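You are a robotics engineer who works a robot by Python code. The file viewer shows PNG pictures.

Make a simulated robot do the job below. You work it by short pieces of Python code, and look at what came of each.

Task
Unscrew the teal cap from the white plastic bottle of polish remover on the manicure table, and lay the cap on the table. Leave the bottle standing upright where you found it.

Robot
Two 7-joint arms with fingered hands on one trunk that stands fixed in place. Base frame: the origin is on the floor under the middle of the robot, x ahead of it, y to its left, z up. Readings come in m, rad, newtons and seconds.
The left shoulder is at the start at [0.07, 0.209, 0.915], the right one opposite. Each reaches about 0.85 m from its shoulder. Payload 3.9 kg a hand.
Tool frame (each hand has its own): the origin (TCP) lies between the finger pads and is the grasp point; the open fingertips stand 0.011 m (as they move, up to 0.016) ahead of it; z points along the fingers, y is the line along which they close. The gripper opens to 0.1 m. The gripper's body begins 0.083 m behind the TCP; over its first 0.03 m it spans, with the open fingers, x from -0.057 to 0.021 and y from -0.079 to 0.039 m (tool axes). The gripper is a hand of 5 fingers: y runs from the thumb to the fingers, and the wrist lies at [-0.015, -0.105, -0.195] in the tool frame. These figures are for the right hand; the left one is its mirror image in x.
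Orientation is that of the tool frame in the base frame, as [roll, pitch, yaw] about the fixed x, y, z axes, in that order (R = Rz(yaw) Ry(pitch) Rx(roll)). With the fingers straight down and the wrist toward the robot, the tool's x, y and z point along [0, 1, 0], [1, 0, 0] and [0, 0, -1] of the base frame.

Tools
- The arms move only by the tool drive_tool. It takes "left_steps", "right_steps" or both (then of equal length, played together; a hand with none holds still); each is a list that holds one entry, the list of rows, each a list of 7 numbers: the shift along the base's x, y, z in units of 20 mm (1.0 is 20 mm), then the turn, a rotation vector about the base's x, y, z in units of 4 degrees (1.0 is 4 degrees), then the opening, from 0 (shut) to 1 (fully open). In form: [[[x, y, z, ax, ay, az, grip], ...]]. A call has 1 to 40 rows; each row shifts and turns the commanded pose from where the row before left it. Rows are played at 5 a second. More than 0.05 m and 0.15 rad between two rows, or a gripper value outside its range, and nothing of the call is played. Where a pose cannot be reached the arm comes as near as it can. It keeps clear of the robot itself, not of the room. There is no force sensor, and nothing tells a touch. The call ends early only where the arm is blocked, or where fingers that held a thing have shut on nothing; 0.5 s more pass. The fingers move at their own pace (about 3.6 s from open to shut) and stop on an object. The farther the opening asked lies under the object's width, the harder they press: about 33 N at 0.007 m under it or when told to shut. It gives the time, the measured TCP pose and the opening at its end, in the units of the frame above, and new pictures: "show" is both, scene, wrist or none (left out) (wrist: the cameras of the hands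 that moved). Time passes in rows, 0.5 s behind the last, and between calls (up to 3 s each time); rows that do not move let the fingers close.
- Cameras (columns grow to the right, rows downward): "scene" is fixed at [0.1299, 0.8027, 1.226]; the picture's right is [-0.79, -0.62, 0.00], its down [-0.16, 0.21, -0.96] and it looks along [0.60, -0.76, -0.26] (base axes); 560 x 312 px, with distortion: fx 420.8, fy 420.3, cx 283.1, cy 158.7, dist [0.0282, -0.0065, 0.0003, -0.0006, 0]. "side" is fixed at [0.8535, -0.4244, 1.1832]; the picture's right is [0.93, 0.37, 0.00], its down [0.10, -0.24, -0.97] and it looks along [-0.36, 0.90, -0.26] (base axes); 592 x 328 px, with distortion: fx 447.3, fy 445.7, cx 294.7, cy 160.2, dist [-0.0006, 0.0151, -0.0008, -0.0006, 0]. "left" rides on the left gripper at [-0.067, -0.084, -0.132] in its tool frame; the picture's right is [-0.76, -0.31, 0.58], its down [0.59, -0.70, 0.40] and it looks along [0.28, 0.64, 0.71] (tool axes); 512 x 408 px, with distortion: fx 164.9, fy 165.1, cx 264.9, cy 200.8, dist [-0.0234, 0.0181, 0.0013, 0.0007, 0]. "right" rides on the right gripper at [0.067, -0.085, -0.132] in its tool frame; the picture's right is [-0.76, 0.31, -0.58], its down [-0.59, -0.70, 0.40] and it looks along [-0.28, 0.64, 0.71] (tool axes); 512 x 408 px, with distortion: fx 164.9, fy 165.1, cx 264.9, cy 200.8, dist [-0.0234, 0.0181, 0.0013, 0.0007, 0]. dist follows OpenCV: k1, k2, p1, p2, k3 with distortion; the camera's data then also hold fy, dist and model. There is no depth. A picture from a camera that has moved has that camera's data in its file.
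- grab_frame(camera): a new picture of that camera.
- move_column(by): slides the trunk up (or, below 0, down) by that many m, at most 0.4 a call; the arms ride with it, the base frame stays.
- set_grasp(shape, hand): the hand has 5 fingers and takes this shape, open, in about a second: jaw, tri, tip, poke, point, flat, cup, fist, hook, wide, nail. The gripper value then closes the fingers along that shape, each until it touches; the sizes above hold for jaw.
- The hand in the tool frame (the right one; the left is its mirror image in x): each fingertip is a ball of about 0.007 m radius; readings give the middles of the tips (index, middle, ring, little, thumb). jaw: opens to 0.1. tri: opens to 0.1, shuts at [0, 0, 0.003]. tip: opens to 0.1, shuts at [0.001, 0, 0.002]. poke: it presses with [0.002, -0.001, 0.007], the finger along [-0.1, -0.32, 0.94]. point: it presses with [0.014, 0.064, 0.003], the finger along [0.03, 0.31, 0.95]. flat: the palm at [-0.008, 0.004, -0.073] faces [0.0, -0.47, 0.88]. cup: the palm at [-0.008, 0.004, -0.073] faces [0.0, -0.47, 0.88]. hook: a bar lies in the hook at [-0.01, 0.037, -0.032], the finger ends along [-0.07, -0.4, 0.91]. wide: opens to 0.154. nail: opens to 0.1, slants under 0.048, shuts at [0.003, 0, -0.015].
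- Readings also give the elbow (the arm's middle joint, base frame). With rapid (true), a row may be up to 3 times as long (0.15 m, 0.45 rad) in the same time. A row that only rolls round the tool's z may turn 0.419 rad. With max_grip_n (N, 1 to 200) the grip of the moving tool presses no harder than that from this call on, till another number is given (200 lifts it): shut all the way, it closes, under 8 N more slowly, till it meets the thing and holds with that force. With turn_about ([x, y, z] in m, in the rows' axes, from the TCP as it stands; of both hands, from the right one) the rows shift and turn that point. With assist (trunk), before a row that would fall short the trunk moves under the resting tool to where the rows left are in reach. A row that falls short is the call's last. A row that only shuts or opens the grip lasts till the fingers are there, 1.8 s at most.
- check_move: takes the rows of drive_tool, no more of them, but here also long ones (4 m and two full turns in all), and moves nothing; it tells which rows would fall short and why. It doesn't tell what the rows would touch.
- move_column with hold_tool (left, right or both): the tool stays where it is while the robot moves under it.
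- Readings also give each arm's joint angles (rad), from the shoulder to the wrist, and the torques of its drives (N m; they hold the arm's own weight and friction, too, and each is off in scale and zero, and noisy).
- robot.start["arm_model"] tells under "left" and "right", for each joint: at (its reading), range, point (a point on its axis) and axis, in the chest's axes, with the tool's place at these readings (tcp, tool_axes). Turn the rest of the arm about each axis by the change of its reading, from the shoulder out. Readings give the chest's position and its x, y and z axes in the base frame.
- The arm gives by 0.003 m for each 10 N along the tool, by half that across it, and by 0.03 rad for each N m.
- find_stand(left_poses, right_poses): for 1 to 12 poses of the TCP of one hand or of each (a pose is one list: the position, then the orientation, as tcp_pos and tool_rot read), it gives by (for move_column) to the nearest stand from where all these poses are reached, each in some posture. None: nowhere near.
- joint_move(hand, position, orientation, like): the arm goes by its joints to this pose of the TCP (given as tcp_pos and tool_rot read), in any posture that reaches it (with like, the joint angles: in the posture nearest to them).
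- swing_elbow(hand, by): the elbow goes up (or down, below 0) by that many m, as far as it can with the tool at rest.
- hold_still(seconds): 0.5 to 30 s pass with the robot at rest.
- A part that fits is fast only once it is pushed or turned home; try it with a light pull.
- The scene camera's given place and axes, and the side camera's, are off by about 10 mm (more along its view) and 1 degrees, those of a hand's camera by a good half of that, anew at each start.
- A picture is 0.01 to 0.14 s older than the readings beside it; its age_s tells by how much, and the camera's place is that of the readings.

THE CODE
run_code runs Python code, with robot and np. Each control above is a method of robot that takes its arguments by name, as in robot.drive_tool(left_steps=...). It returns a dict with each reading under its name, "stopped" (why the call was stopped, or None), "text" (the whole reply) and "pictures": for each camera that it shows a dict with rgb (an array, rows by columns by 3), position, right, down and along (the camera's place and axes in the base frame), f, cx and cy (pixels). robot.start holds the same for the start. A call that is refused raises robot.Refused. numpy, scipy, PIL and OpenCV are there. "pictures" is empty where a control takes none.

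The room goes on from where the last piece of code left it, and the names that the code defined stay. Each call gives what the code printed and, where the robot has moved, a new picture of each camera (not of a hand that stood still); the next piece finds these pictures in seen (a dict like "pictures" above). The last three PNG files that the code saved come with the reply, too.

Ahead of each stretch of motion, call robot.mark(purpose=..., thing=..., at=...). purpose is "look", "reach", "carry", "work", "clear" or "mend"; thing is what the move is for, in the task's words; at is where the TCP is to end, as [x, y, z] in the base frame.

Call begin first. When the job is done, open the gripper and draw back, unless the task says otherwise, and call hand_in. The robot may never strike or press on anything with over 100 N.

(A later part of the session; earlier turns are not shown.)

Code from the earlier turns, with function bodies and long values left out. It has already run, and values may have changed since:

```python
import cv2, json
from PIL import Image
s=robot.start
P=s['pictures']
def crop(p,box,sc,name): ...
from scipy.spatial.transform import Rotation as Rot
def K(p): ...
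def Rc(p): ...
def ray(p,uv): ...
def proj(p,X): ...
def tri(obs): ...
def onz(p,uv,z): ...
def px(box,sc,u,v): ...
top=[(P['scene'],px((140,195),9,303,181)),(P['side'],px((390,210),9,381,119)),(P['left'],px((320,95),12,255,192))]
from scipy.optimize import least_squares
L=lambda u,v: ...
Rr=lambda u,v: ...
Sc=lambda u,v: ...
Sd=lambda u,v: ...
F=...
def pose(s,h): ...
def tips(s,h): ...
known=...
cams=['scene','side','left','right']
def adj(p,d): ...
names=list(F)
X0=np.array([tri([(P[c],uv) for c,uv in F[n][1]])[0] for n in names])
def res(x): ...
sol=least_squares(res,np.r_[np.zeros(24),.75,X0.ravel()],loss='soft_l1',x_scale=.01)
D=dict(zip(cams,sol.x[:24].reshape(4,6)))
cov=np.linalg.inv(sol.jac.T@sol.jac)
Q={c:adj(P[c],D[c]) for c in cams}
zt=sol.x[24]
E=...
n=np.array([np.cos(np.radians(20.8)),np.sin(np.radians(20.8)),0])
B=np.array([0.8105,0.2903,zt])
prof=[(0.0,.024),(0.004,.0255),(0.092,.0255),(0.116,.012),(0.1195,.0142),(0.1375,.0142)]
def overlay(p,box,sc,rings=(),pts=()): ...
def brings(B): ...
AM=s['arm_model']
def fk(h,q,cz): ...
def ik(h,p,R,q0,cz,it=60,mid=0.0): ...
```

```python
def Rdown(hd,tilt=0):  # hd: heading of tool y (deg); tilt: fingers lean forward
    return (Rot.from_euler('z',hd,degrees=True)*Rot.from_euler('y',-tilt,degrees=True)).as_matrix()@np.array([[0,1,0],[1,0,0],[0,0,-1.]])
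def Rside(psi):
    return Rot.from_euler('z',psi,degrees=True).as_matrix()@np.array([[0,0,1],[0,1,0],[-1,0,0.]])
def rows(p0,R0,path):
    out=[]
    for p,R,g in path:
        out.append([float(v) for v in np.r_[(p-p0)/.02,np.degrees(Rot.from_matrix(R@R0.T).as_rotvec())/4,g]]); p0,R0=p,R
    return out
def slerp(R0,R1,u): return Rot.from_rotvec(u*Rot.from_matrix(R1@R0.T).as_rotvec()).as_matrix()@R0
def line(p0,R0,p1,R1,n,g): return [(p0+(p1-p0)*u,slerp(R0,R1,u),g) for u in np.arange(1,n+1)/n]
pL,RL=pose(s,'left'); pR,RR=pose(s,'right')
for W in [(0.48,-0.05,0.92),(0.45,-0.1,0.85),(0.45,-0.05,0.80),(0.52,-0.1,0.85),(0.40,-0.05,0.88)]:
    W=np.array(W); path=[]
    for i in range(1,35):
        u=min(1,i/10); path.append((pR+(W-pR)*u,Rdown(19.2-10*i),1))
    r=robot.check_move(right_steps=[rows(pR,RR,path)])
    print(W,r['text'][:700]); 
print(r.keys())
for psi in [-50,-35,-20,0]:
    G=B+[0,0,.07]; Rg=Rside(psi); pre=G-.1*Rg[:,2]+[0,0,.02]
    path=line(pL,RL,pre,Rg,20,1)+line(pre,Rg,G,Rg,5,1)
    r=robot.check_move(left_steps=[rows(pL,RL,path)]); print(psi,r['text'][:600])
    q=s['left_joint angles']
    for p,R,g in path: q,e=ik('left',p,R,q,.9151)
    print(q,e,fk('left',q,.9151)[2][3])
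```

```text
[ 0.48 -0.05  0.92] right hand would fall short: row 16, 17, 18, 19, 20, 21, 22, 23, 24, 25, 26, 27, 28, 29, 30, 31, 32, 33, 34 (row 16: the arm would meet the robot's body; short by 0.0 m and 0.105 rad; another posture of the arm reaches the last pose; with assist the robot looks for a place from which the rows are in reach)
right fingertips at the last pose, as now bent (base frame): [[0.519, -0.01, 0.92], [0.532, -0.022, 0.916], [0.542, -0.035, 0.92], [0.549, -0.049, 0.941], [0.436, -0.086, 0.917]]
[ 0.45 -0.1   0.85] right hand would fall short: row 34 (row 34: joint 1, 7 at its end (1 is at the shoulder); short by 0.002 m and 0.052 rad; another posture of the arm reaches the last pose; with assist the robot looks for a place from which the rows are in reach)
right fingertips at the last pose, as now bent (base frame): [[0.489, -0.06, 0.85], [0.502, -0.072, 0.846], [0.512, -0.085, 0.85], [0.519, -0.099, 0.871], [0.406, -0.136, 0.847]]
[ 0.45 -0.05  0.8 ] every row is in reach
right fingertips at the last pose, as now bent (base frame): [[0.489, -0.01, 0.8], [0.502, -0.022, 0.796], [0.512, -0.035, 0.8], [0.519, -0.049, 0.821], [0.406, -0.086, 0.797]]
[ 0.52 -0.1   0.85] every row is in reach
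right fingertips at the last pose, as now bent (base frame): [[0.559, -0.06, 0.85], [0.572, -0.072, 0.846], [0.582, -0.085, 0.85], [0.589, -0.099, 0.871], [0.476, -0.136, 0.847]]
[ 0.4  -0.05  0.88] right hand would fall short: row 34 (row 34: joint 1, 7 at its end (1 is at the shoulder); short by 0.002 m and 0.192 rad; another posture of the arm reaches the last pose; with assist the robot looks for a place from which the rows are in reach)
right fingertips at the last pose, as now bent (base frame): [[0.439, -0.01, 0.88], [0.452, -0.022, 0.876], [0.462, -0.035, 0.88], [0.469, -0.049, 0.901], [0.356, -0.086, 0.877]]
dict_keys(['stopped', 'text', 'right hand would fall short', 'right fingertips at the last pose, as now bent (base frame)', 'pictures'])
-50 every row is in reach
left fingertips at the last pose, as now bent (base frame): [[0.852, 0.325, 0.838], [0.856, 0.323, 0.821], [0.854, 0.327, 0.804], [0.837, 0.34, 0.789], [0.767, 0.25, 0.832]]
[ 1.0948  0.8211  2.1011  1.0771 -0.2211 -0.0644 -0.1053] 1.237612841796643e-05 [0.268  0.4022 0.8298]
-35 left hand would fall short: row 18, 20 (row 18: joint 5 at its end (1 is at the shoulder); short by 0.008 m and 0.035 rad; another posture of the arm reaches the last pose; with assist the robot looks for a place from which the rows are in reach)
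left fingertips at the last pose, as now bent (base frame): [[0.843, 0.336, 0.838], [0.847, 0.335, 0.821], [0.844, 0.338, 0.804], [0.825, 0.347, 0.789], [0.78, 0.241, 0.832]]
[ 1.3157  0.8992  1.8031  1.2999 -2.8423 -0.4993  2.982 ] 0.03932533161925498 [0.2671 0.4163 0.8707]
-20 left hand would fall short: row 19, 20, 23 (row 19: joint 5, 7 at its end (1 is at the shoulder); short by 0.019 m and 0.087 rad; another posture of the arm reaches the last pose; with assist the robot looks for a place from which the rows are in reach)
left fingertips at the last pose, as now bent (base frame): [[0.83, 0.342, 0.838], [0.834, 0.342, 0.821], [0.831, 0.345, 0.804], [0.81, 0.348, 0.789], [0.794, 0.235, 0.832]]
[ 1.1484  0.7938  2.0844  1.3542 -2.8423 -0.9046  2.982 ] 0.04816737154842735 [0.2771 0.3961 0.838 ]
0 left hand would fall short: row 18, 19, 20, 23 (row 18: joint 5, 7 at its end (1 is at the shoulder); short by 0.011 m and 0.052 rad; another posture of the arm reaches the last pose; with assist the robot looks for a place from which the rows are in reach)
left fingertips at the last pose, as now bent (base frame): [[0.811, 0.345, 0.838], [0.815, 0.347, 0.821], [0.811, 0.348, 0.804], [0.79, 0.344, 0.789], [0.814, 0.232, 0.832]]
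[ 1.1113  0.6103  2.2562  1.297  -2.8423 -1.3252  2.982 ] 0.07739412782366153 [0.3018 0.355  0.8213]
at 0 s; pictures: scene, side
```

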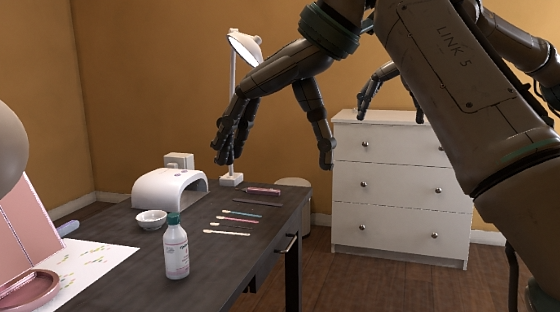

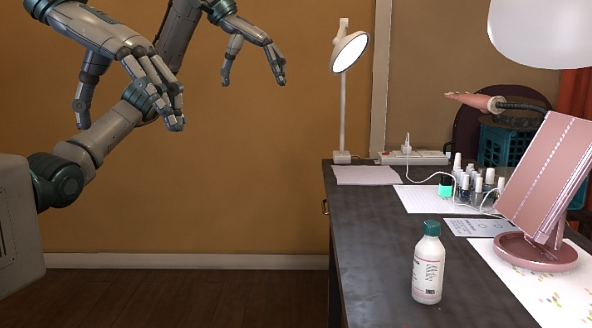

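```python
for W in [(0.52,-0.05,0.85),(0.52,-0.05,0.88),(0.52,-0.05,0.90),(0.5,0.0,0.86),(0.5,0.0,0.89),(0.5,-0.1,0.89),(0.48,-0.05,0.86),(0.48,0.05,0.85)]:
    W=np.array(W); path=[]
    for i in range(1,36):
        u=min(1,i/10); path.append((pR+(W-pR)*u,Rdown(19.2-10*i),1))
    r=robot.check_move(right_steps=[rows(pR,RR,path)])
    print(W,r['text'].split('\n')[0][:200]); 
for psi,psw in [(-60,-100),(-60,-80),(-65,-100),(-55,-90)]:
    G=B+[0,0,.07]; Rg=Rside(psi); pre=G-.1*Rg[:,2]+[0,0,.03]; Wl=np.array([.5,-.05,.78])
    segs=[line(pL,RL,pre,Rg,14,1),line(pre,Rg,G,Rg,3,1),line(G,Rg,Wl,Rside(psw),12,1),line(Wl,Rside(psw),Wl,Rside(-150),8,1)]
    r=robot.check_move(left_steps=[rows(pL,RL,sum(segs,[]))]); print(psi,r['text'].split('\n')[0][:300])
    q=s['left_joint angles']
    for sg in segs:
        qs=[]
        for p,R,g in sg: q,e=ik('left',p,R,q,.9151); qs.append(q)
        print(q,round(e,4),fk('left',q,.9151)[2][3],np.array(qs)[:,5].max(),np.array(qs)[:,4].min())
```

```text
[ 0.52 -0.05  0.85] every row is in reach
[ 0.52 -0.05  0.88] right hand would fall short: row 16, 17, 18, 19, 20, 21, 22, 23, 24, 25, 26, 27, 28, 29, 30, 31, 32, 33, 34 (row 16: the arm would meet the robot's body; short by 0.0 m and 0.087 rad; another posture 
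[ 0.52 -0.05  0.9 ] right hand would fall short: row 15, 16, 17, 18, 19, 20, 21, 22, 23, 24, 25, 26, 27, 28, 29, 30, 31, 32, 33, 34 (row 15: the arm would meet the robot's body; short by 0.001 m and 0.07 rad; another pos
[0.5  0.   0.86] right hand would fall short: row 16, 17, 18, 19, 20, 21, 22, 23, 24, 25, 26, 27, 28, 29, 30, 31, 32, 33 (row 16: the arm would meet the robot's body; short by 0.0 m and 0.105 rad; another posture of t
[0.5  0.   0.89] right hand would fall short: row 15, 16, 17, 18, 19, 20, 21, 22, 23, 24, 25, 26, 27, 28, 29, 30, 31, 32, 33 (row 15: the arm would meet the robot's body; short by 0.0 m and 0.209 rad; another posture 
[ 0.5  -0.1   0.89] right hand would fall short: row 35 (row 35: joint 1, 7 at its end (1 is at the shoulder); short by 0.001 m and 0.07 rad; another posture of the arm reaches the last pose; with assist the robot looks 
[ 0.48 -0.05  0.86] right hand would fall short: row 35 (row 35: joint 1, 7 at its end (1 is at the shoulder); short by 0.002 m and 0.122 rad; another posture of the arm reaches the last pose; with assist the robot looks
[0.48 0.05 0.85] right hand would fall short: row 15, 16, 17, 18, 19, 20, 21, 22, 23, 24, 25, 26, 27, 28, 29, 30, 31, 32, 33 (row 15: the arm would meet the robot's body; short by 0.0 m and 0.227 rad; another posture 
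-60 every row is in reach
[ 1.4267  1.0362  1.5871  0.9709  0.3949 -0.5607 -0.1396] 0.0 [0.2406 0.4416 0.8908] -0.49487012488527465 -0.92369546404518
[ 1.3524  0.7956  1.6619  0.848   0.427  -0.4398 -0.3022] 0.0 [0.2881 0.3939 0.8694] -0.4398406460034386 0.40872432082665816
[ 0.9458  0.9561  1.828   1.9855  0.4105 -0.1582 -0.7627] 0.0 [0.2282 0.4276 0.8102] -0.15820916995150092 0.41051989264571354
[ 1.3936  0.4391  1.4026  1.0526  0.5267 -1.6145  0.1839] 0.0 [0.3381 0.3047 0.862 ] -0.34078767656327613 0.40924858447643875
-60 every row is in reach
[ 1.4267  1.0362  1.5871  0.9709  0.3949 -0.5607 -0.1396] 0.0 [0.2406 0.4416 0.8908] -0.49487012488527465 -0.92369546404518
[ 1.3524  0.7956  1.6619  0.848   0.427  -0.4398 -0.3022] 0.0 [0.2881 0.3939 0.8694] -0.4398406460034386 0.40872432082665816
[ 0.266   0.702   2.433   2.1982 -0.0018  0.3823 -1.0564] 0.0 [0.1528 0.38   0.6967] 0.3822848583136852 -0.00183959367462314
[ 1.4408  0.43    1.3142  1.0529  0.6086 -1.6185  0.1469] 0.0001 [0.3406 0.3028 0.8721] 0.1706993181559508 0.28072733488619556
-65 every row is in reach
[ 1.4642  0.9085  1.5167  0.7109  0.4422 -0.8151 -0.0048] 0.0 [0.2692 0.4177 0.8921] -0.6770884237995893 -0.8601273033798214
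[ 1.4016  0.72    1.5621  0.6711  0.4655 -0.6533 -0.1627] 0.0 [0.3028 0.3764 0.875 ] -0.6533478922115938 0.4491015104416227
[ 0.966   0.959   1.8053  1.9855  0.489  -0.1631 -0.8309] 0.0 [0.2295 0.428  0.8132] -0.16305523195686128 0.47110754909834063
[ 1.4172  0.435   1.3586  1.0526  0.5673 -1.6161  0.1653] 0.0 [0.3394 0.3039 0.867 ] -0.34855455536594837 0.4629010909088694
-55 every row is in reach
[ 1.2956  1.1142  1.7754  1.1598  0.2897 -0.3355 -0.2258] 0.0 [0.219  0.4546 0.8793] -0.30511990250684634 -1.0086463605722882
[ 1.2396  0.83    1.8614  0.9769  0.2846 -0.2426 -0.3784] 0.0 [0.2765 0.4022 0.853 ] -0.24261950073465444 0.28463255442992214
[ 0.5807  0.8886  2.1718  2.1056  0.1017  0.1286 -0.7753] 0.0 [0.1941 0.417  0.7565] 0.12855394222954972 0.10174650194580045
[ 1.3625  0.4431  1.4602  1.0528  0.4744 -1.6138  0.2086] 0.0 [0.3364 0.3056 0.8554] -0.08091643391537075 0.26333514009621534
at 0 s; pictures: scene, side
```

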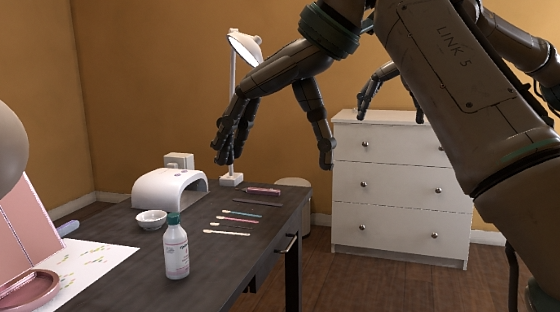

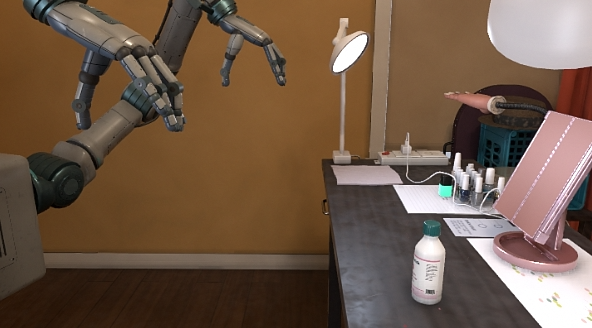

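```python
def ease(n,a=.22):
    t=(np.arange(n)+.5)/n; v=np.minimum(1,np.minimum(t,1-t)/a); return np.cumsum(v)/v.sum()
cmd={'left':[pL,RL],'right':[pR,RR]}
def mk(left=None,right=None):
    kw={}
    for h,path in (('left',left),('right',right)):
        if path:
            rw=rows(*cmd[h],path); kw[h+'_steps']=[rw]; a=np.array(rw)
            print(h,len(rw),'max step',np.linalg.norm(a[:,:3],axis=1).max()*.02,np.radians(np.linalg.norm(a[:,3:6],axis=1).max()*4))
    return kw
def go(left=None,right=None,**k):
    global last
    kw=mk(left,right); c=robot.check_move(**kw)
    if 'every row is in reach' not in c['text']: print('NOT MOVED',c['text']); return None
    last=robot.drive_tool(**kw,**k)
    for h,path in (('left',left),('right',right)):
        if path:
            cmd[h]=[path[-1][0],path[-1][1]]; p,R=pose(last,h)
            print(h,'err',p-cmd[h][0],Rot.from_matrix(R@cmd[h][1].T).as_rotvec())
    print(last['stopped']); print(last['text']); return last
G=B+[0,0,.070]; Rg=Rside(-60); pre=G-.07*Rg[:,2]+[0,0,.015]
robot.mark(purpose='reach',thing='bottle of polish remover',at=G.tolist())
c1=pre-.07*Rg[:,2]+[-.03,0,.03]
path=[((1-u)**2*pL+2*u*(1-u)*c1+u*u*pre,slerp(RL,Rg,u),1) for u in ease(20)]
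r=go(left=path)
```

```text
left 20 max step 0.04081174928644332 0.10100239296188324
left err [-0.0006 -0.0011  0.0014] [ 0.003   0.0023 -0.001 ]
None
t: 4.3
left_tcp_pos: [0.7749, 0.3498, 0.8485]
left_tool_rot: [-3.0, 1.567, 2.235]
left_finger_gap: 0.0999
left_shape: jaw
left_fingertips: [[-0.0063, 0.0549, -0.0006], [0.011, 0.0565, 0.0035], [0.0279, 0.058, -0.0004], [0.0428, 0.0538, -0.0205], [0.0004, -0.0581, 0.0037]]
left_joint angles: [1.265, 0.963, 1.845, 0.953, 0.148, -0.51, -0.065]
left_joint torques: [24.32, 3.82, 5.73, 0.72, 0.59, -0.12, -0.04]
left_elbow: [0.2531, 0.4308, 0.8647]
right_tcp_pos: [0.4786, -0.0007, 1.0968]
right_tool_rot: [3.138, -0.002, 1.906]
right_finger_gap: 0.1001
right_shape: jaw
right_fingertips: [[0.0062, 0.0558, 0.0004], [-0.0107, 0.0562, 0.004], [-0.0284, 0.057, -0.0002], [-0.043, 0.0531, -0.0211], [0.0005, -0.058, 0.0032]]
right_joint angles: [2.606, 0.436, 1.349, 1.41, 1.539, 1.719, -3.007]
right_joint torques: [10.19, 1.4, 5.07, -5.1, -0.38, -0.63, 0.04]
right_elbow: [0.2153, -0.3009, 1.1465]
left joints allow a turn about the tool's z of: [0.524, -1.047]
trunk travel left (down, up): [-0.556, 0.284]
chest position: [0.0003, 0.0002, 0.9159]
chest axes: [[1.0, 0.0, 0.0001], [0.0, 1.0, 0.0], [-0.0001, 0.0, 1.0]]
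at 4 s; pictures: scene, left, side
```

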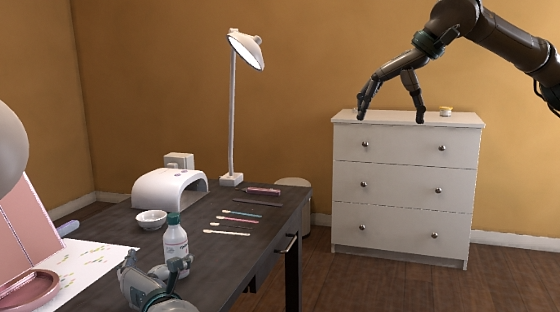

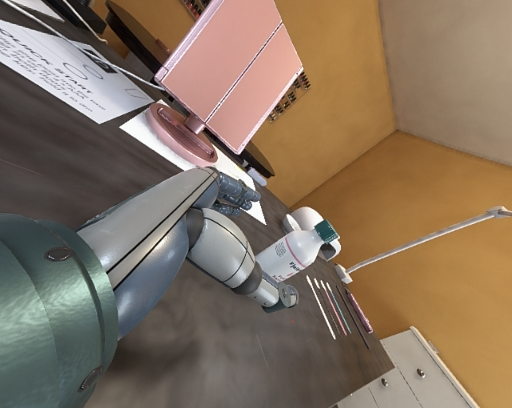

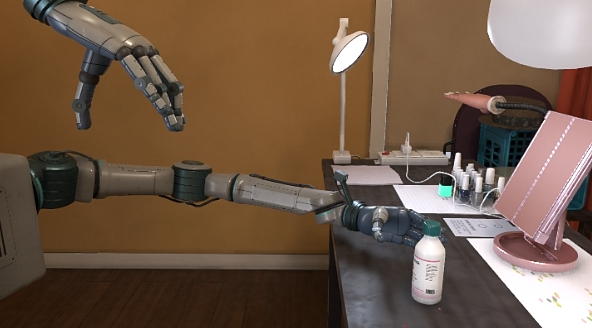

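```python
prof=[(0.001,.022),(0.004,.024),(0.090,.024),(0.116,.0115),(0.121,.0135),(0.1375,.0135)]
S1=dict(seen); r1=r
Q1={c:adj(S1[c],D[c]) for c in S1}
T=list(tips(r,'left'))+list(tips(r,'right'))
Image.fromarray(overlay(Q1['left'],(200,160,360,320),7,brings(B),T[:5])).save('a.png')
Image.fromarray(overlay(Q1['side'],(290,160,460,310),7,brings(B),T)).save('b.png')
Image.fromarray(np.hstack([overlay(Q1['scene'],(110,200,210,310),7,brings(B),T),overlay(Q1['scene'],(340,30,440,140),7,[],T)])).save('c.png')
```

```text
at 4 s; pictures: a.png, b.png, c.png
```

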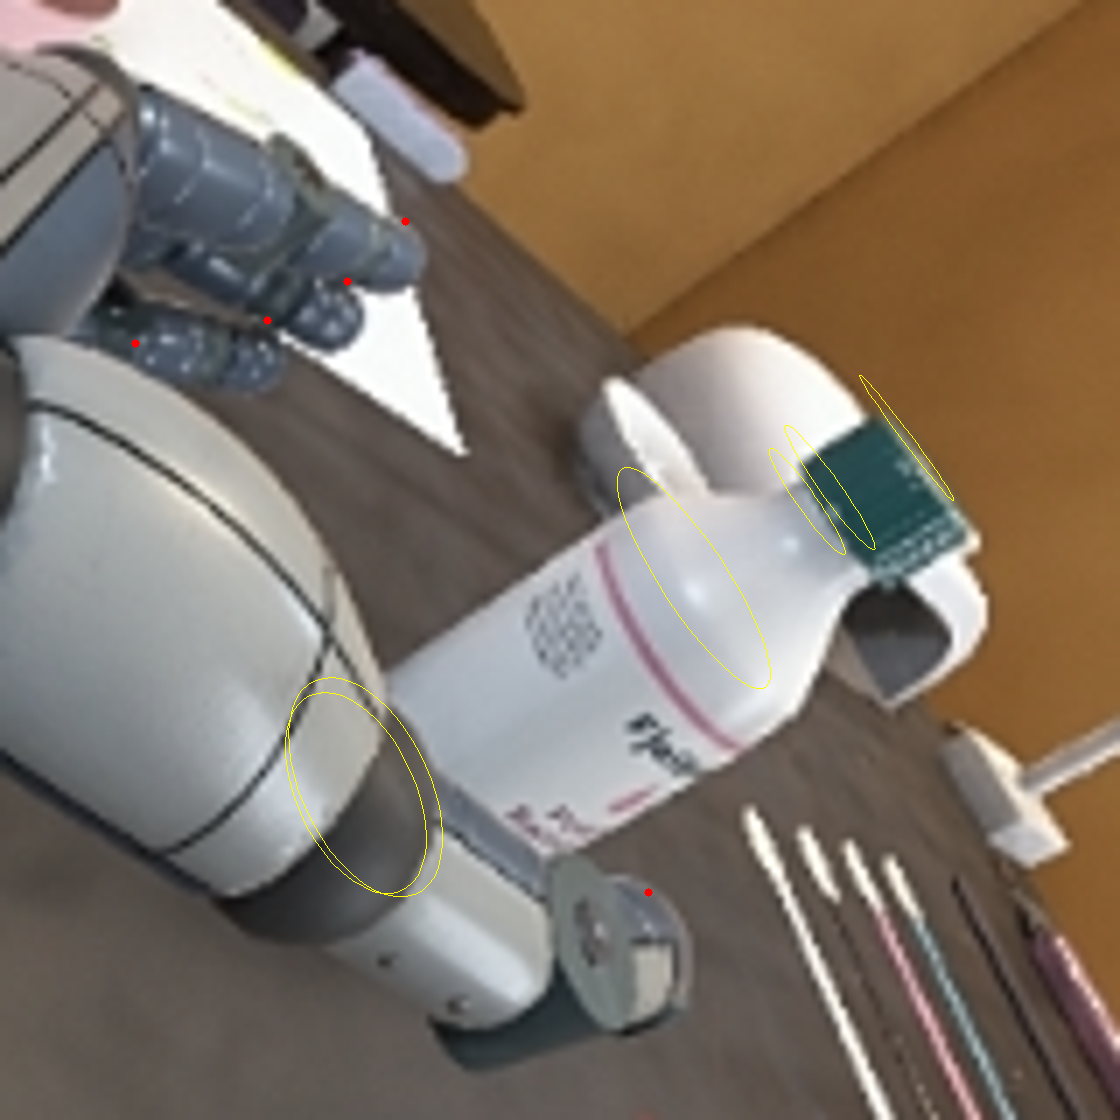

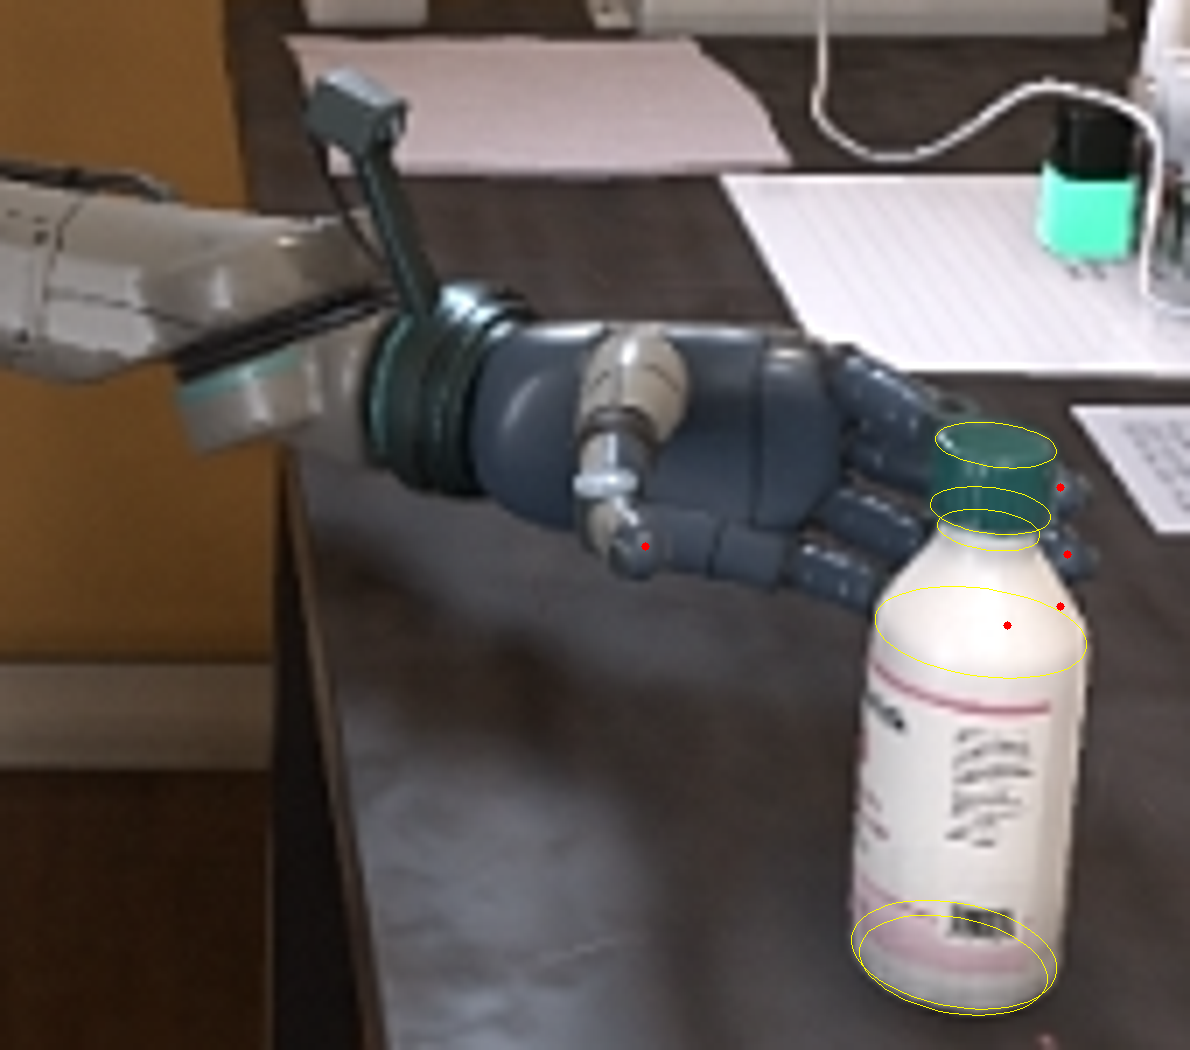

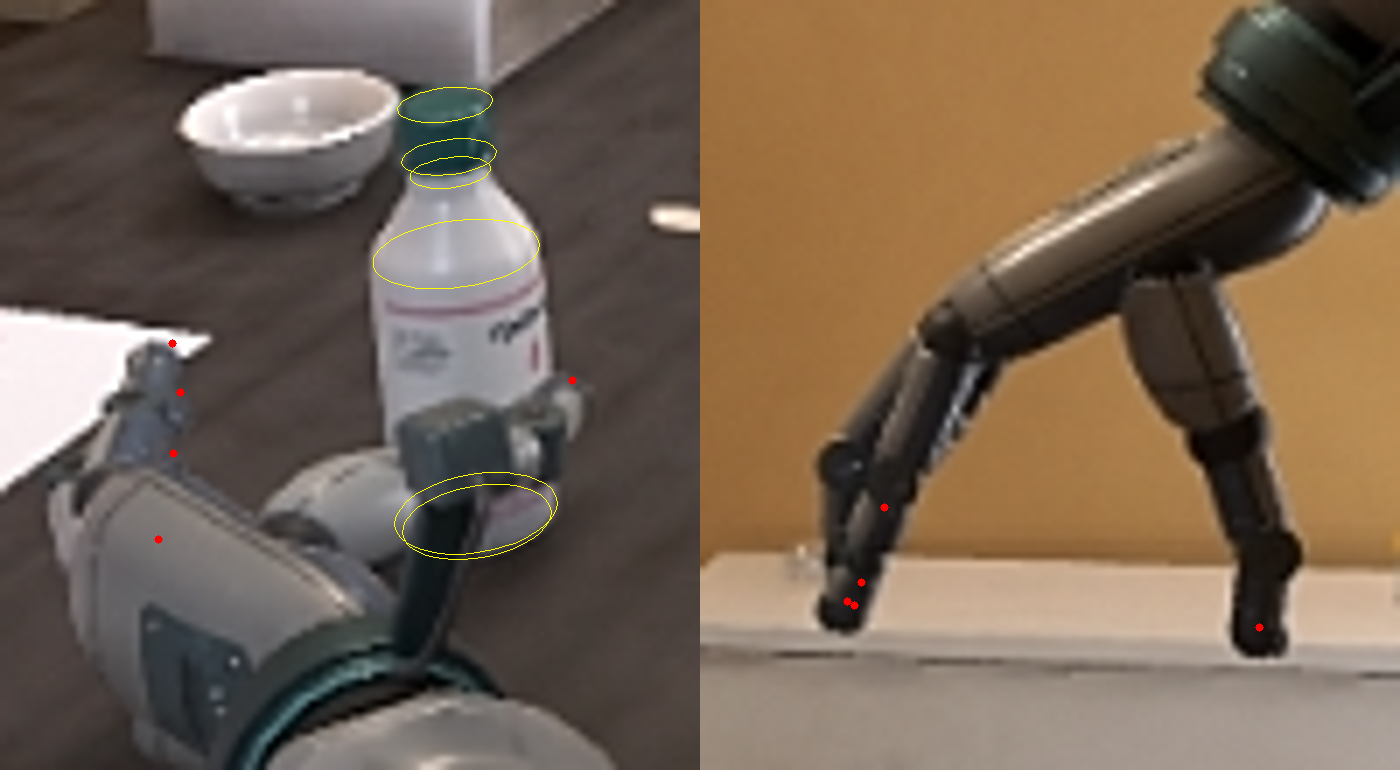

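```python
# observations now carry their own picture: (camera name, picture, uv)
F2={n:(F[n][0],[(c,P[c],uv) for c,uv in F[n][1]]) for n in F}
l1=lambda u,v:('left',S1['left'],px((200,160),7,u,v))
F2['cap'][1].append(l1(921,477)); F2['dnr'][1].append(l1(466,457)); F2['wn'][1].append(l1(762,832))
F2['dnl'][1].append(('left',S1['left'],np.array([118.6,127.0]))); F2['cnr'][1].append(('left',S1['left'],np.array([99.,123.5])))
kn=[(X,c,P[c],uv) for X,c,uv in known]
TL=tips(r1,'left'); TR=tips(s,'right')
kn+=[(TL[0],*l1(392,258)),(TL[1],*l1(332,317)),(TL[2],*l1(253,360))]
kn+=[(TR[i],'right',P['right'],px((80,0),5,*uv)) for i,uv in enumerate([(971,970),(1016,1018),(1075,1050)])]
kn+=[(TR[4],'scene',S1['scene'],px((340,30),7,558,632)),(TR[1],'scene',S1['scene'],px((340,30),7,142,608))]
kn+=[(TL[i],'side',S1['side'],px((290,160),7,*uv)) for i,uv in [(4,(638,553)),(0,(1064,492)),(1,(1072,557))]]
kn+=[(TL[4],'scene',S1['scene'],px((110,200),7,562,398)),(TL[0],'scene',S1['scene'],px((110,200),7,157,362))]
def res2(x):
    Dd=x[:24].reshape(4,6); z=x[24]; X=x[25:].reshape(-1,3); r=[]; Dm=dict(zip(cams,Dd))
    for i,c in enumerate(cams):
        k=1 if i<2 else .55
        r+=list(Dd[i,:3]/(np.array([.007,.007,.012])*k))+list(Dd[i,3:]/(.011*k))
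    for n,Xi in zip(names,X):
        for c,p,uv in F2[n][1]: r+=list((proj(adj(p,Dm[c]),Xi)[0]-uv)/.5)
        if F2[n][0]: r.append((Xi[2]-z-.001)/.001)
    for Xk,c,p,uv in kn: r+=list((proj(adj(p,Dm[c]),Xk)[0]-uv)/.8)
    return np.array(r)
sol2=least_squares(res2,sol.x,loss='soft_l1',x_scale=.01)
D=dict(zip(cams,sol2.x[:24].reshape(4,6))); print(D); zt=sol2.x[24]; print(zt,sol2.x[-3:],sol2.cost)
print(res2(sol2.x)[-2*len(kn):].reshape(-1,2).T*.8)
cov=np.linalg.inv(sol2.jac.T@sol2.jac); print(np.sqrt(np.diag(cov))[[24,-3,-2,-1]])
B=np.r_[sol2.x[-3:-1],zt]
Q1={c:adj(S1[c],D[c]) for c in S1}
Image.fromarray(overlay(Q1['left'],(200,160,360,320),7,brings(B),T[:5])).save('a.png')
Q={c:adj(P[c],D[c]) for c in cams}
E=np.array([onz(Q['scene'],px((0,100),4,*uv),zt) for uv in [(875,845),(1060,600),(1245,352)]]+[onz(Q['left'],px((200,0),5,*uv),zt) for uv in [(400,1197),(1555,397)]])
nE=np.array([np.cos(np.radians(20.8)),np.sin(np.radians(20.8)),0]); print(E@nE)
```

```text
{'scene': array([ 0.0074, -0.0061,  0.0158, -0.0143, -0.0057, -0.0124]), 'side': array([ 0.0006, -0.0072,  0.0059,  0.0013, -0.0039, -0.0026]), 'left': array([-0.0002, -0.0046, -0.0073, -0.0012, -0.0026, -0.0023]), 'right': array([ 0.0023, -0.0013,  0.0084,  0.0015, -0.0021,  0.0061])}
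0.7672439521585267 [0.8104 0.2855 0.903 ] 21.96026469469355
[[ 0.0217  0.245  -0.2762  0.0017 -0.115   0.2822  0.1566  0.0348 -0.4156  0.5956  0.1367  1.217   1.164  -0.3664 -0.4655 -0.1811 -0.0159]
 [-0.7328  0.3943  0.2143  0.4056 -0.1794 -0.2197 -0.8328 -0.01   -0.1429  0.148  -0.3598  0.1992 -0.2467  0.1187  0.4666 -0.2039 -0.1667]]
[0.001  0.001  0.0009 0.0007]
[0.7192 0.7186 0.7195 0.7218 0.7202]
at 4 s; pictures: a.png
```

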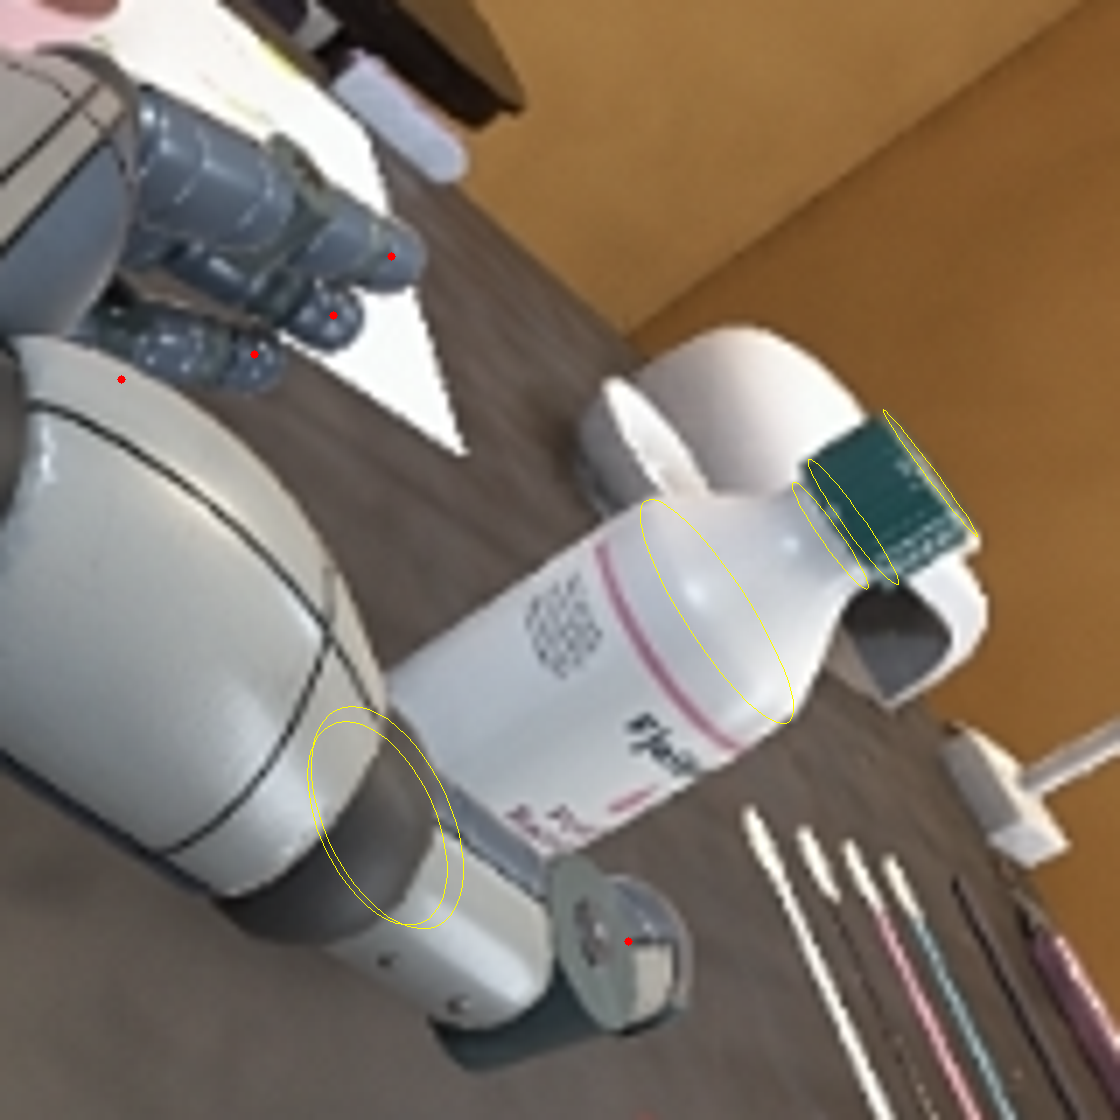

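```python
prof=[(0.001,.022),(0.004,.0235),(0.089,.0235),(0.115,.0113),(0.1195,.0133),(0.136,.0133)]
G=B+[0,0,.0675]+.004*Rg[:,2]
robot.mark(purpose='reach',thing='bottle of polish remover',at=G.tolist())
p0=cmd['left'][0]
path=[(p0+(G-p0)*u,Rg,1-.28*u) for u in ease(7,.35)]+[(G,Rg,0)]
r=go(left=path)
```

```text
left 8 max step 0.017079937117974304 3.0373342322933704e-16
left err [-0.0003  0.0008 -0.0005] [ 0.0057  0.0008 -0.0048]
None
t: 8.2
left_tcp_pos: [0.8121, 0.2828, 0.8342]
left_tool_rot: [2.751, 1.565, 1.699]
left_finger_gap: 0.033
left_shape: jaw
left_fingertips: [[-0.0072, 0.0239, 0.0039], [0.011, 0.0241, 0.0037], [0.0287, 0.0255, 0.0014], [0.043, 0.0232, -0.0125], [-0.0014, -0.0284, 0.003]]
left_joint angles: [1.271, 0.775, 1.848, 0.852, 0.14, -0.417, -0.152]
left_joint torques: [26.99, 2.77, 5.12, 1.43, 0.49, -0.17, -0.04]
left_elbow: [0.2902, 0.3899, 0.8547]
right_tcp_pos: [0.4787, -0.0007, 1.0967]
right_tool_rot: [3.138, -0.002, 1.906]
right_finger_gap: 0.1001
right_shape: jaw
right_fingertips: [[0.0062, 0.0558, 0.0004], [-0.0107, 0.0562, 0.004], [-0.0284, 0.057, -0.0002], [-0.043, 0.0531, -0.0211], [0.0005, -0.058, 0.0032]]
right_joint angles: [2.606, 0.436, 1.349, 1.41, 1.539, 1.719, -3.007]
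right_joint torques: [10.16, 1.12, 5.04, -5.21, -0.36, -0.63, 0.03]
right_elbow: [0.2153, -0.3009, 1.1465]
left joints allow a turn about the tool's z of: [0.524, -1.047]
trunk travel left (down, up): [-0.556, 0.284]
chest position: [0.0004, 0.0002, 0.9159]
chest axes: [[1.0, 0.0, -0.0001], [0.0, 1.0, 0.0], [0.0001, 0.0, 1.0]]
at 8 s; pictures: scene, left, side
```

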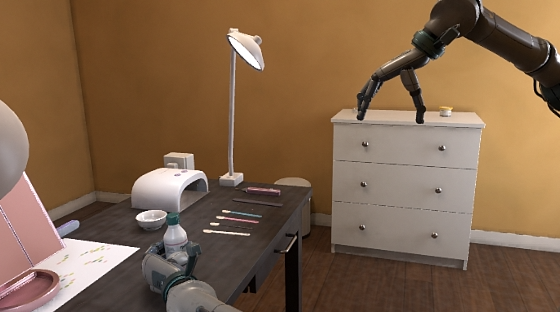

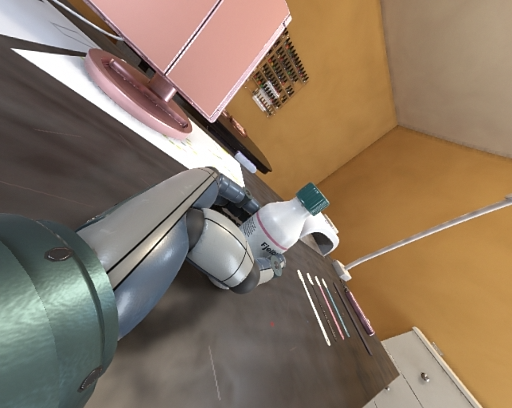

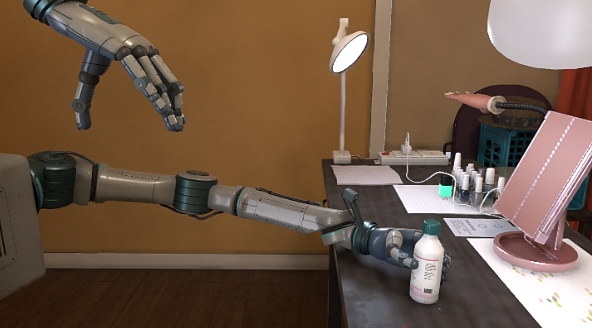

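```python
r2=r; S2=dict(seen); Q2={c:adj(S2[c],D[c]) for c in S2}; T=list(tips(r,'left'))
Image.fromarray(overlay(Q2['left'],(200,160,360,320),7,brings(B),T)).save('a.png')
Image.fromarray(np.hstack([overlay(Q2['side'],(360,200,460,310),7,brings(B),T),overlay(Q2['scene'],(120,200,220,310),7,brings(B),T)])).save('b.png')
g=robot.grab_frame(camera='right'); print(g['text'][:400])
Image.fromarray(overlay(adj(g['pictures']['right'],D['right']),(170,80,260,170),10,brings(B),T)).save('c.png')
```

```text
taken
at 8 s; pictures: a.png, b.png, c.png
```

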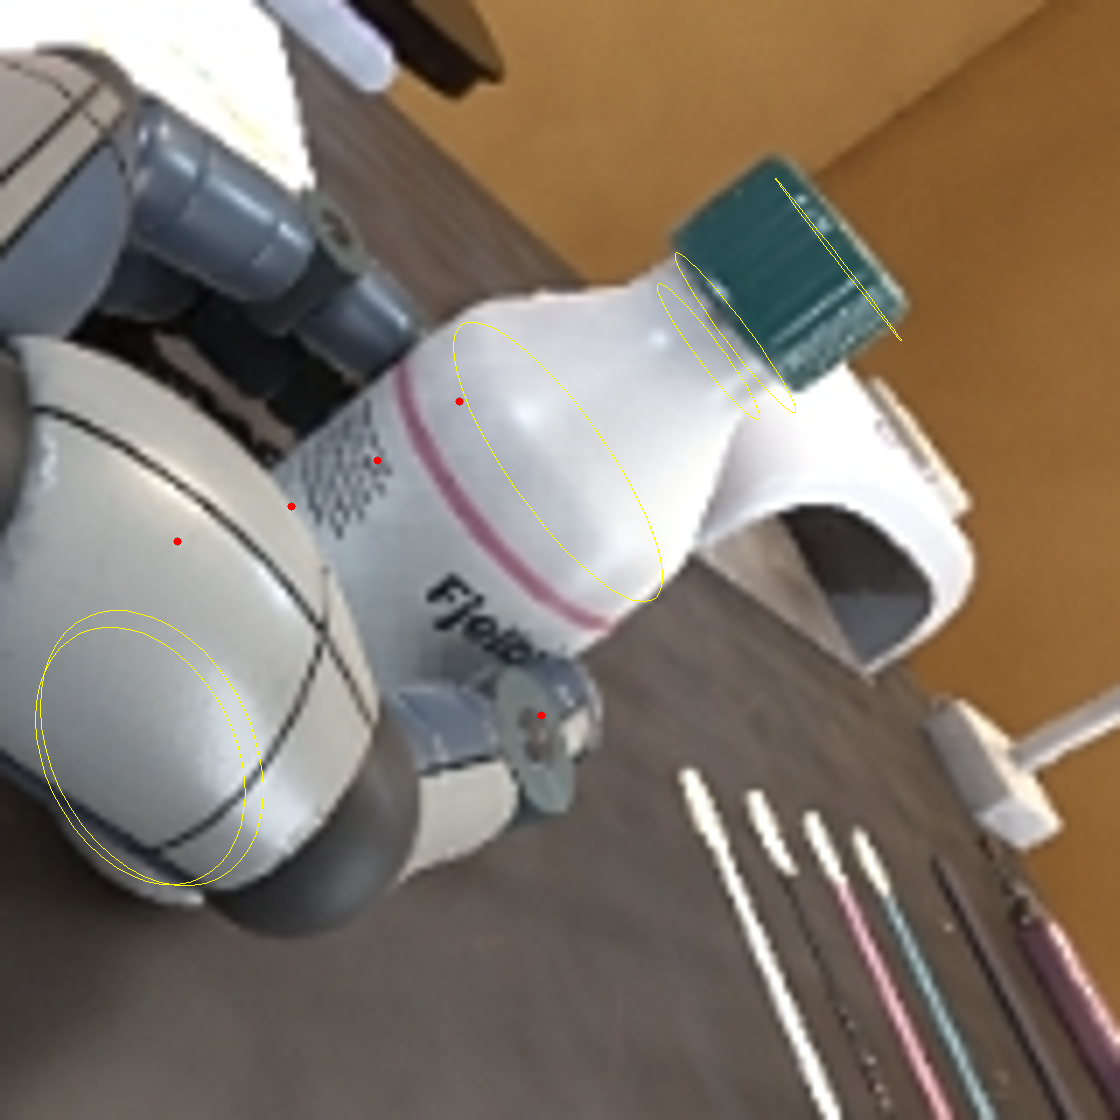

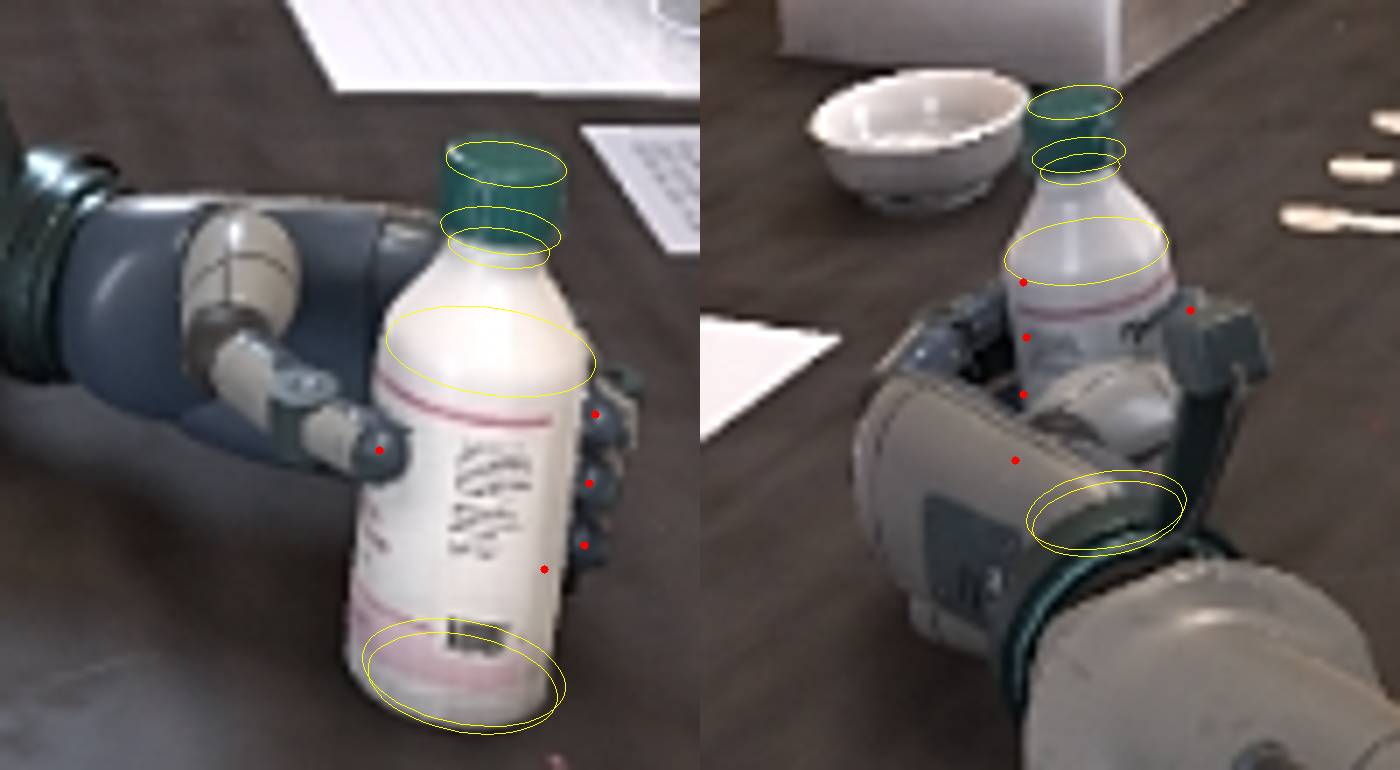

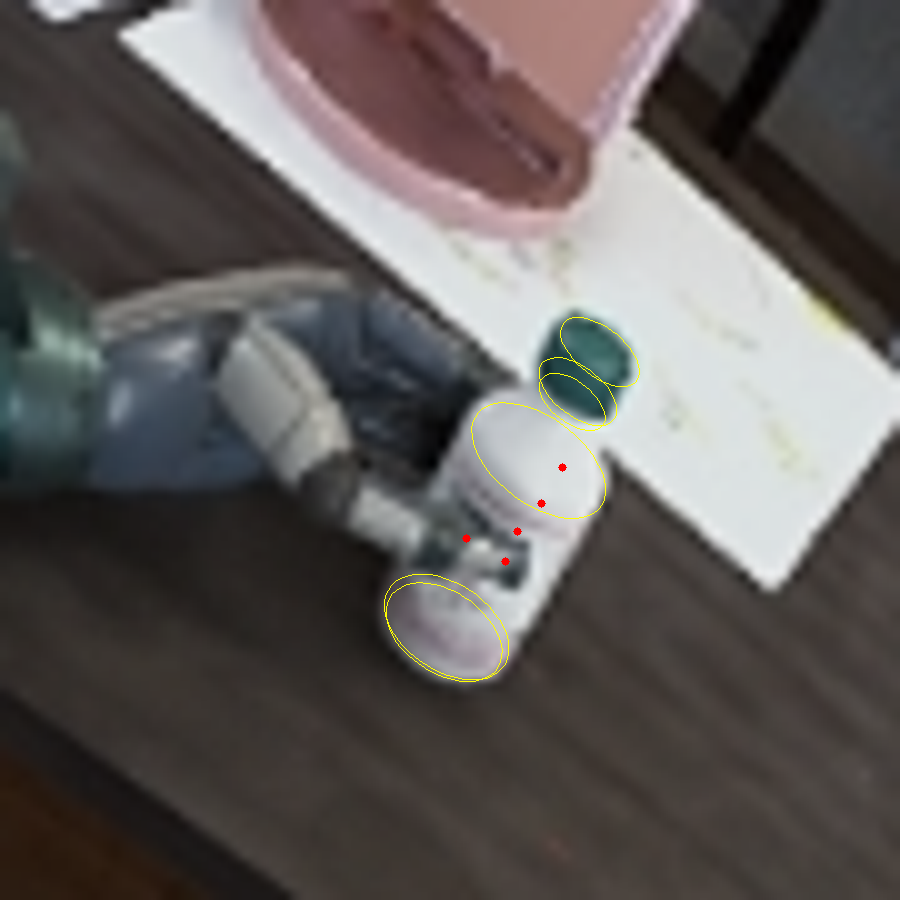

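```python
def ss(x): x=np.clip(x,0,1); return x*x*(3-2*x)
def carry(W,psw,n=30):
    out=[]; U=np.r_[0,0,ease(n-2,.3)]
    for i,u in enumerate(U):
        p=G+(W-G)*u; p[2]=G[2]+.03*ss((i+1)/5)+(W[2]-G[2]-.03)*ss((u-.42)/.48)
        out.append((p,Rside(-60+(psw+60)*u),0))
    return out
def wind(Wr,deg,n=40):
    U=ease(n,.1); V=np.r_[ease(18,.35),np.ones(n-18)]
    return [(pR+(Wr-pR)*v,Rdown(19.2-deg*u),1) for u,v in zip(U,V)]
for xy in [(.48,-.10),(.50,-.11),(.47,-.08)]:
    W=np.r_[xy,.765]; Wr=np.r_[xy,.885]; psw=-105
    pl=carry(W,psw); pl+= [pl[-1]]*10; pr=wind(Wr,300)
    print(xy,robot.check_move(**mk(pl,pr))['text'].split('\n')[0])
    Wc=np.r_[xy,.83]
    pl2=pl[3::4]+[pl[-1]]*2+[(W,Rside(psw-40*u),0) for u in np.arange(1,25)/24]
    pr2=pr[3::4]+[((Wr+Wc)/2,Rdown(19.2-320),1),(Wc,Rdown(19.2-340),1)]+[(Wc,Rdown(19.2-340+340*u),1) for u in np.arange(1,25)/24]
    print(robot.check_move(**mk(pl2,pr2))['text'][:500])
    print([ (round(np.linalg.norm(a[0][:2]-b[0][:2]),2),round(b[0][2]-a[0][2]-.07,3)) for a,b in zip(pl,pr)][14:30])
```

```text
left 40 max step 0.030228930776970635 0.04003243065860797
right 40 max step 0.019961572355658094 0.14544410433286173
(0.48, -0.1) every row is in reach
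left 36 max step 0.11745840286692019 0.1601297226344314
right 36 max step 0.07984628942263236 0.5817764173314438
every row is in reach
left fingertips at the last pose, as now bent (base frame): [[0.49, -0.122, 0.773], [0.491, -0.122, 0.755], [0.493, -0.121, 0.738], [0.503, -0.112, 0.723], [0.461, -0.079, 0.767]]
right fingertips at the last pose, as now bent (base frame): [[0.531, -0.076, 0.83], [0.538, -0.091, 0.826], [0.544, -0.107, 0.83], [0.545, -0.123, 0.851], [0.426, -0.119, 0.827]]
[(np.float64(0.27), np.float64(-0.036)), (np.float64(0.25), np.float64(-0.037)), (np.float64(0.23), np.float64(-0.03)), (np.float64(0.2), np.float64(-0.018)), (np.float64(0.18), np.float64(-0.002)), (np.float64(0.15), np.float64(0.014)), (np.float64(0.12), np.float64(0.028)), (np.float64(0.1), np.float64(0.04)), (np.float64(0.08), np.float64(0.047)), (np.float64(0.06), np.float64(0.05)), (np.float64(0.04), np.float64(0.05)), (np.float64(0.02), np.float64(0.05)), (np.float64(0.01), np.float64(0.05)), (np.float64(0.01), np.float64(0.05)), (np.float64(0.0), np.float64(0.05)), (np.float64(0.0), np.float64(0.05))]
left 40 max step 0.030006579298170324 0.04003243065860797
right 40 max step 0.020419588924319526 0.14544410433286173
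(0.5, -0.11) every row is in reach
left 36 max step 0.11654261507355905 0.1601297226344314
right 36 max step 0.08167835569727806 0.5817764173314438
every row is in reach
left fingertips at the last pose, as now bent (base frame): [[0.51, -0.132, 0.773], [0.511, -0.132, 0.755], [0.513, -0.132, 0.738], [0.523, -0.123, 0.723], [0.481, -0.089, 0.767]]
right fingertips at the last pose, as now bent (base frame): [[0.551, -0.086, 0.83], [0.558, -0.101, 0.826], [0.564, -0.117, 0.83], [0.565, -0.133, 0.851], [0.446, -0.129, 0.827]]
[(np.float64(0.27), np.float64(-0.036)), (np.float64(0.25), np.float64(-0.037)), (np.float64(0.22), np.float64(-0.03)), (np.float64(0.2), np.float64(-0.018)), (np.float64(0.17), np.float64(-0.002)), (np.float64(0.15), np.float64(0.014)), (np.float64(0.12), np.float64(0.028)), (np.float64(0.1), np.float64(0.04)), (np.float64(0.07), np.float64(0.047)), (np.float64(0.05), np.float64(0.05)), (np.float64(0.04), np.float64(0.05)), (np.float64(0.02), np.float64(0.05)), (np.float64(0.01), np.float64(0.05)), (np.float64(0.01), np.float64(0.05)), (np.float64(0.0), np.float64(0.05)), (np.float64(0.0), np.float64(0.05))]
left 40 max step 0.029877383186803302 0.04003243065860797
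right 40 max step 0.01931251651572466 0.14544410433286173
(0.47, -0.08) every row is in reach
left 36 max step 0.11601031301915718 0.1601297226344314
right 36 max step 0.07725006606289862 0.5817764173314438
every row is in reach
left fingertips at the last pose, as now bent (base frame): [[0.48, -0.102, 0.773], [0.481, -0.102, 0.755], [0.483, -0.101, 0.738], [0.493, -0.092, 0.723], [0.451, -0.059, 0.767]]
right fingertips at the last pose, as now bent (base frame): [[0.521, -0.056, 0.83], [0.528, -0.071, 0.826], [0.534, -0.087, 0.83], [0.535, -0.103, 0.851], [0.416, -0.099, 0.827]]
[(np.float64(0.27), np.float64(-0.036)), (np.float64(0.25), np.float64(-0.037)), (np.float64(0.22), np.float64(-0.03)), (np.float64(0.2), np.float64(-0.018)), (np.float64(0.17), np.float64(-0.002)), (np.float64(0.15), np.float64(0.014)), (np.float64(0.12), np.float64(0.028)), (np.float64(0.1), np.float64(0.04)), (np.float64(0.07), np.float64(0.047)), (np.float64(0.05), np.float64(0.05)), (np.float64(0.04), np.float64(0.05)), (np.float64(0.02), np.float64(0.05)), (np.float64(0.01), np.float64(0.05)), (np.float64(0.01), np.float64(0.05)), (np.float64(0.0), np.float64(0.05)), (np.float64(0.0), np.float64(0.05))]
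at 8 s; pictures: scene, side
```

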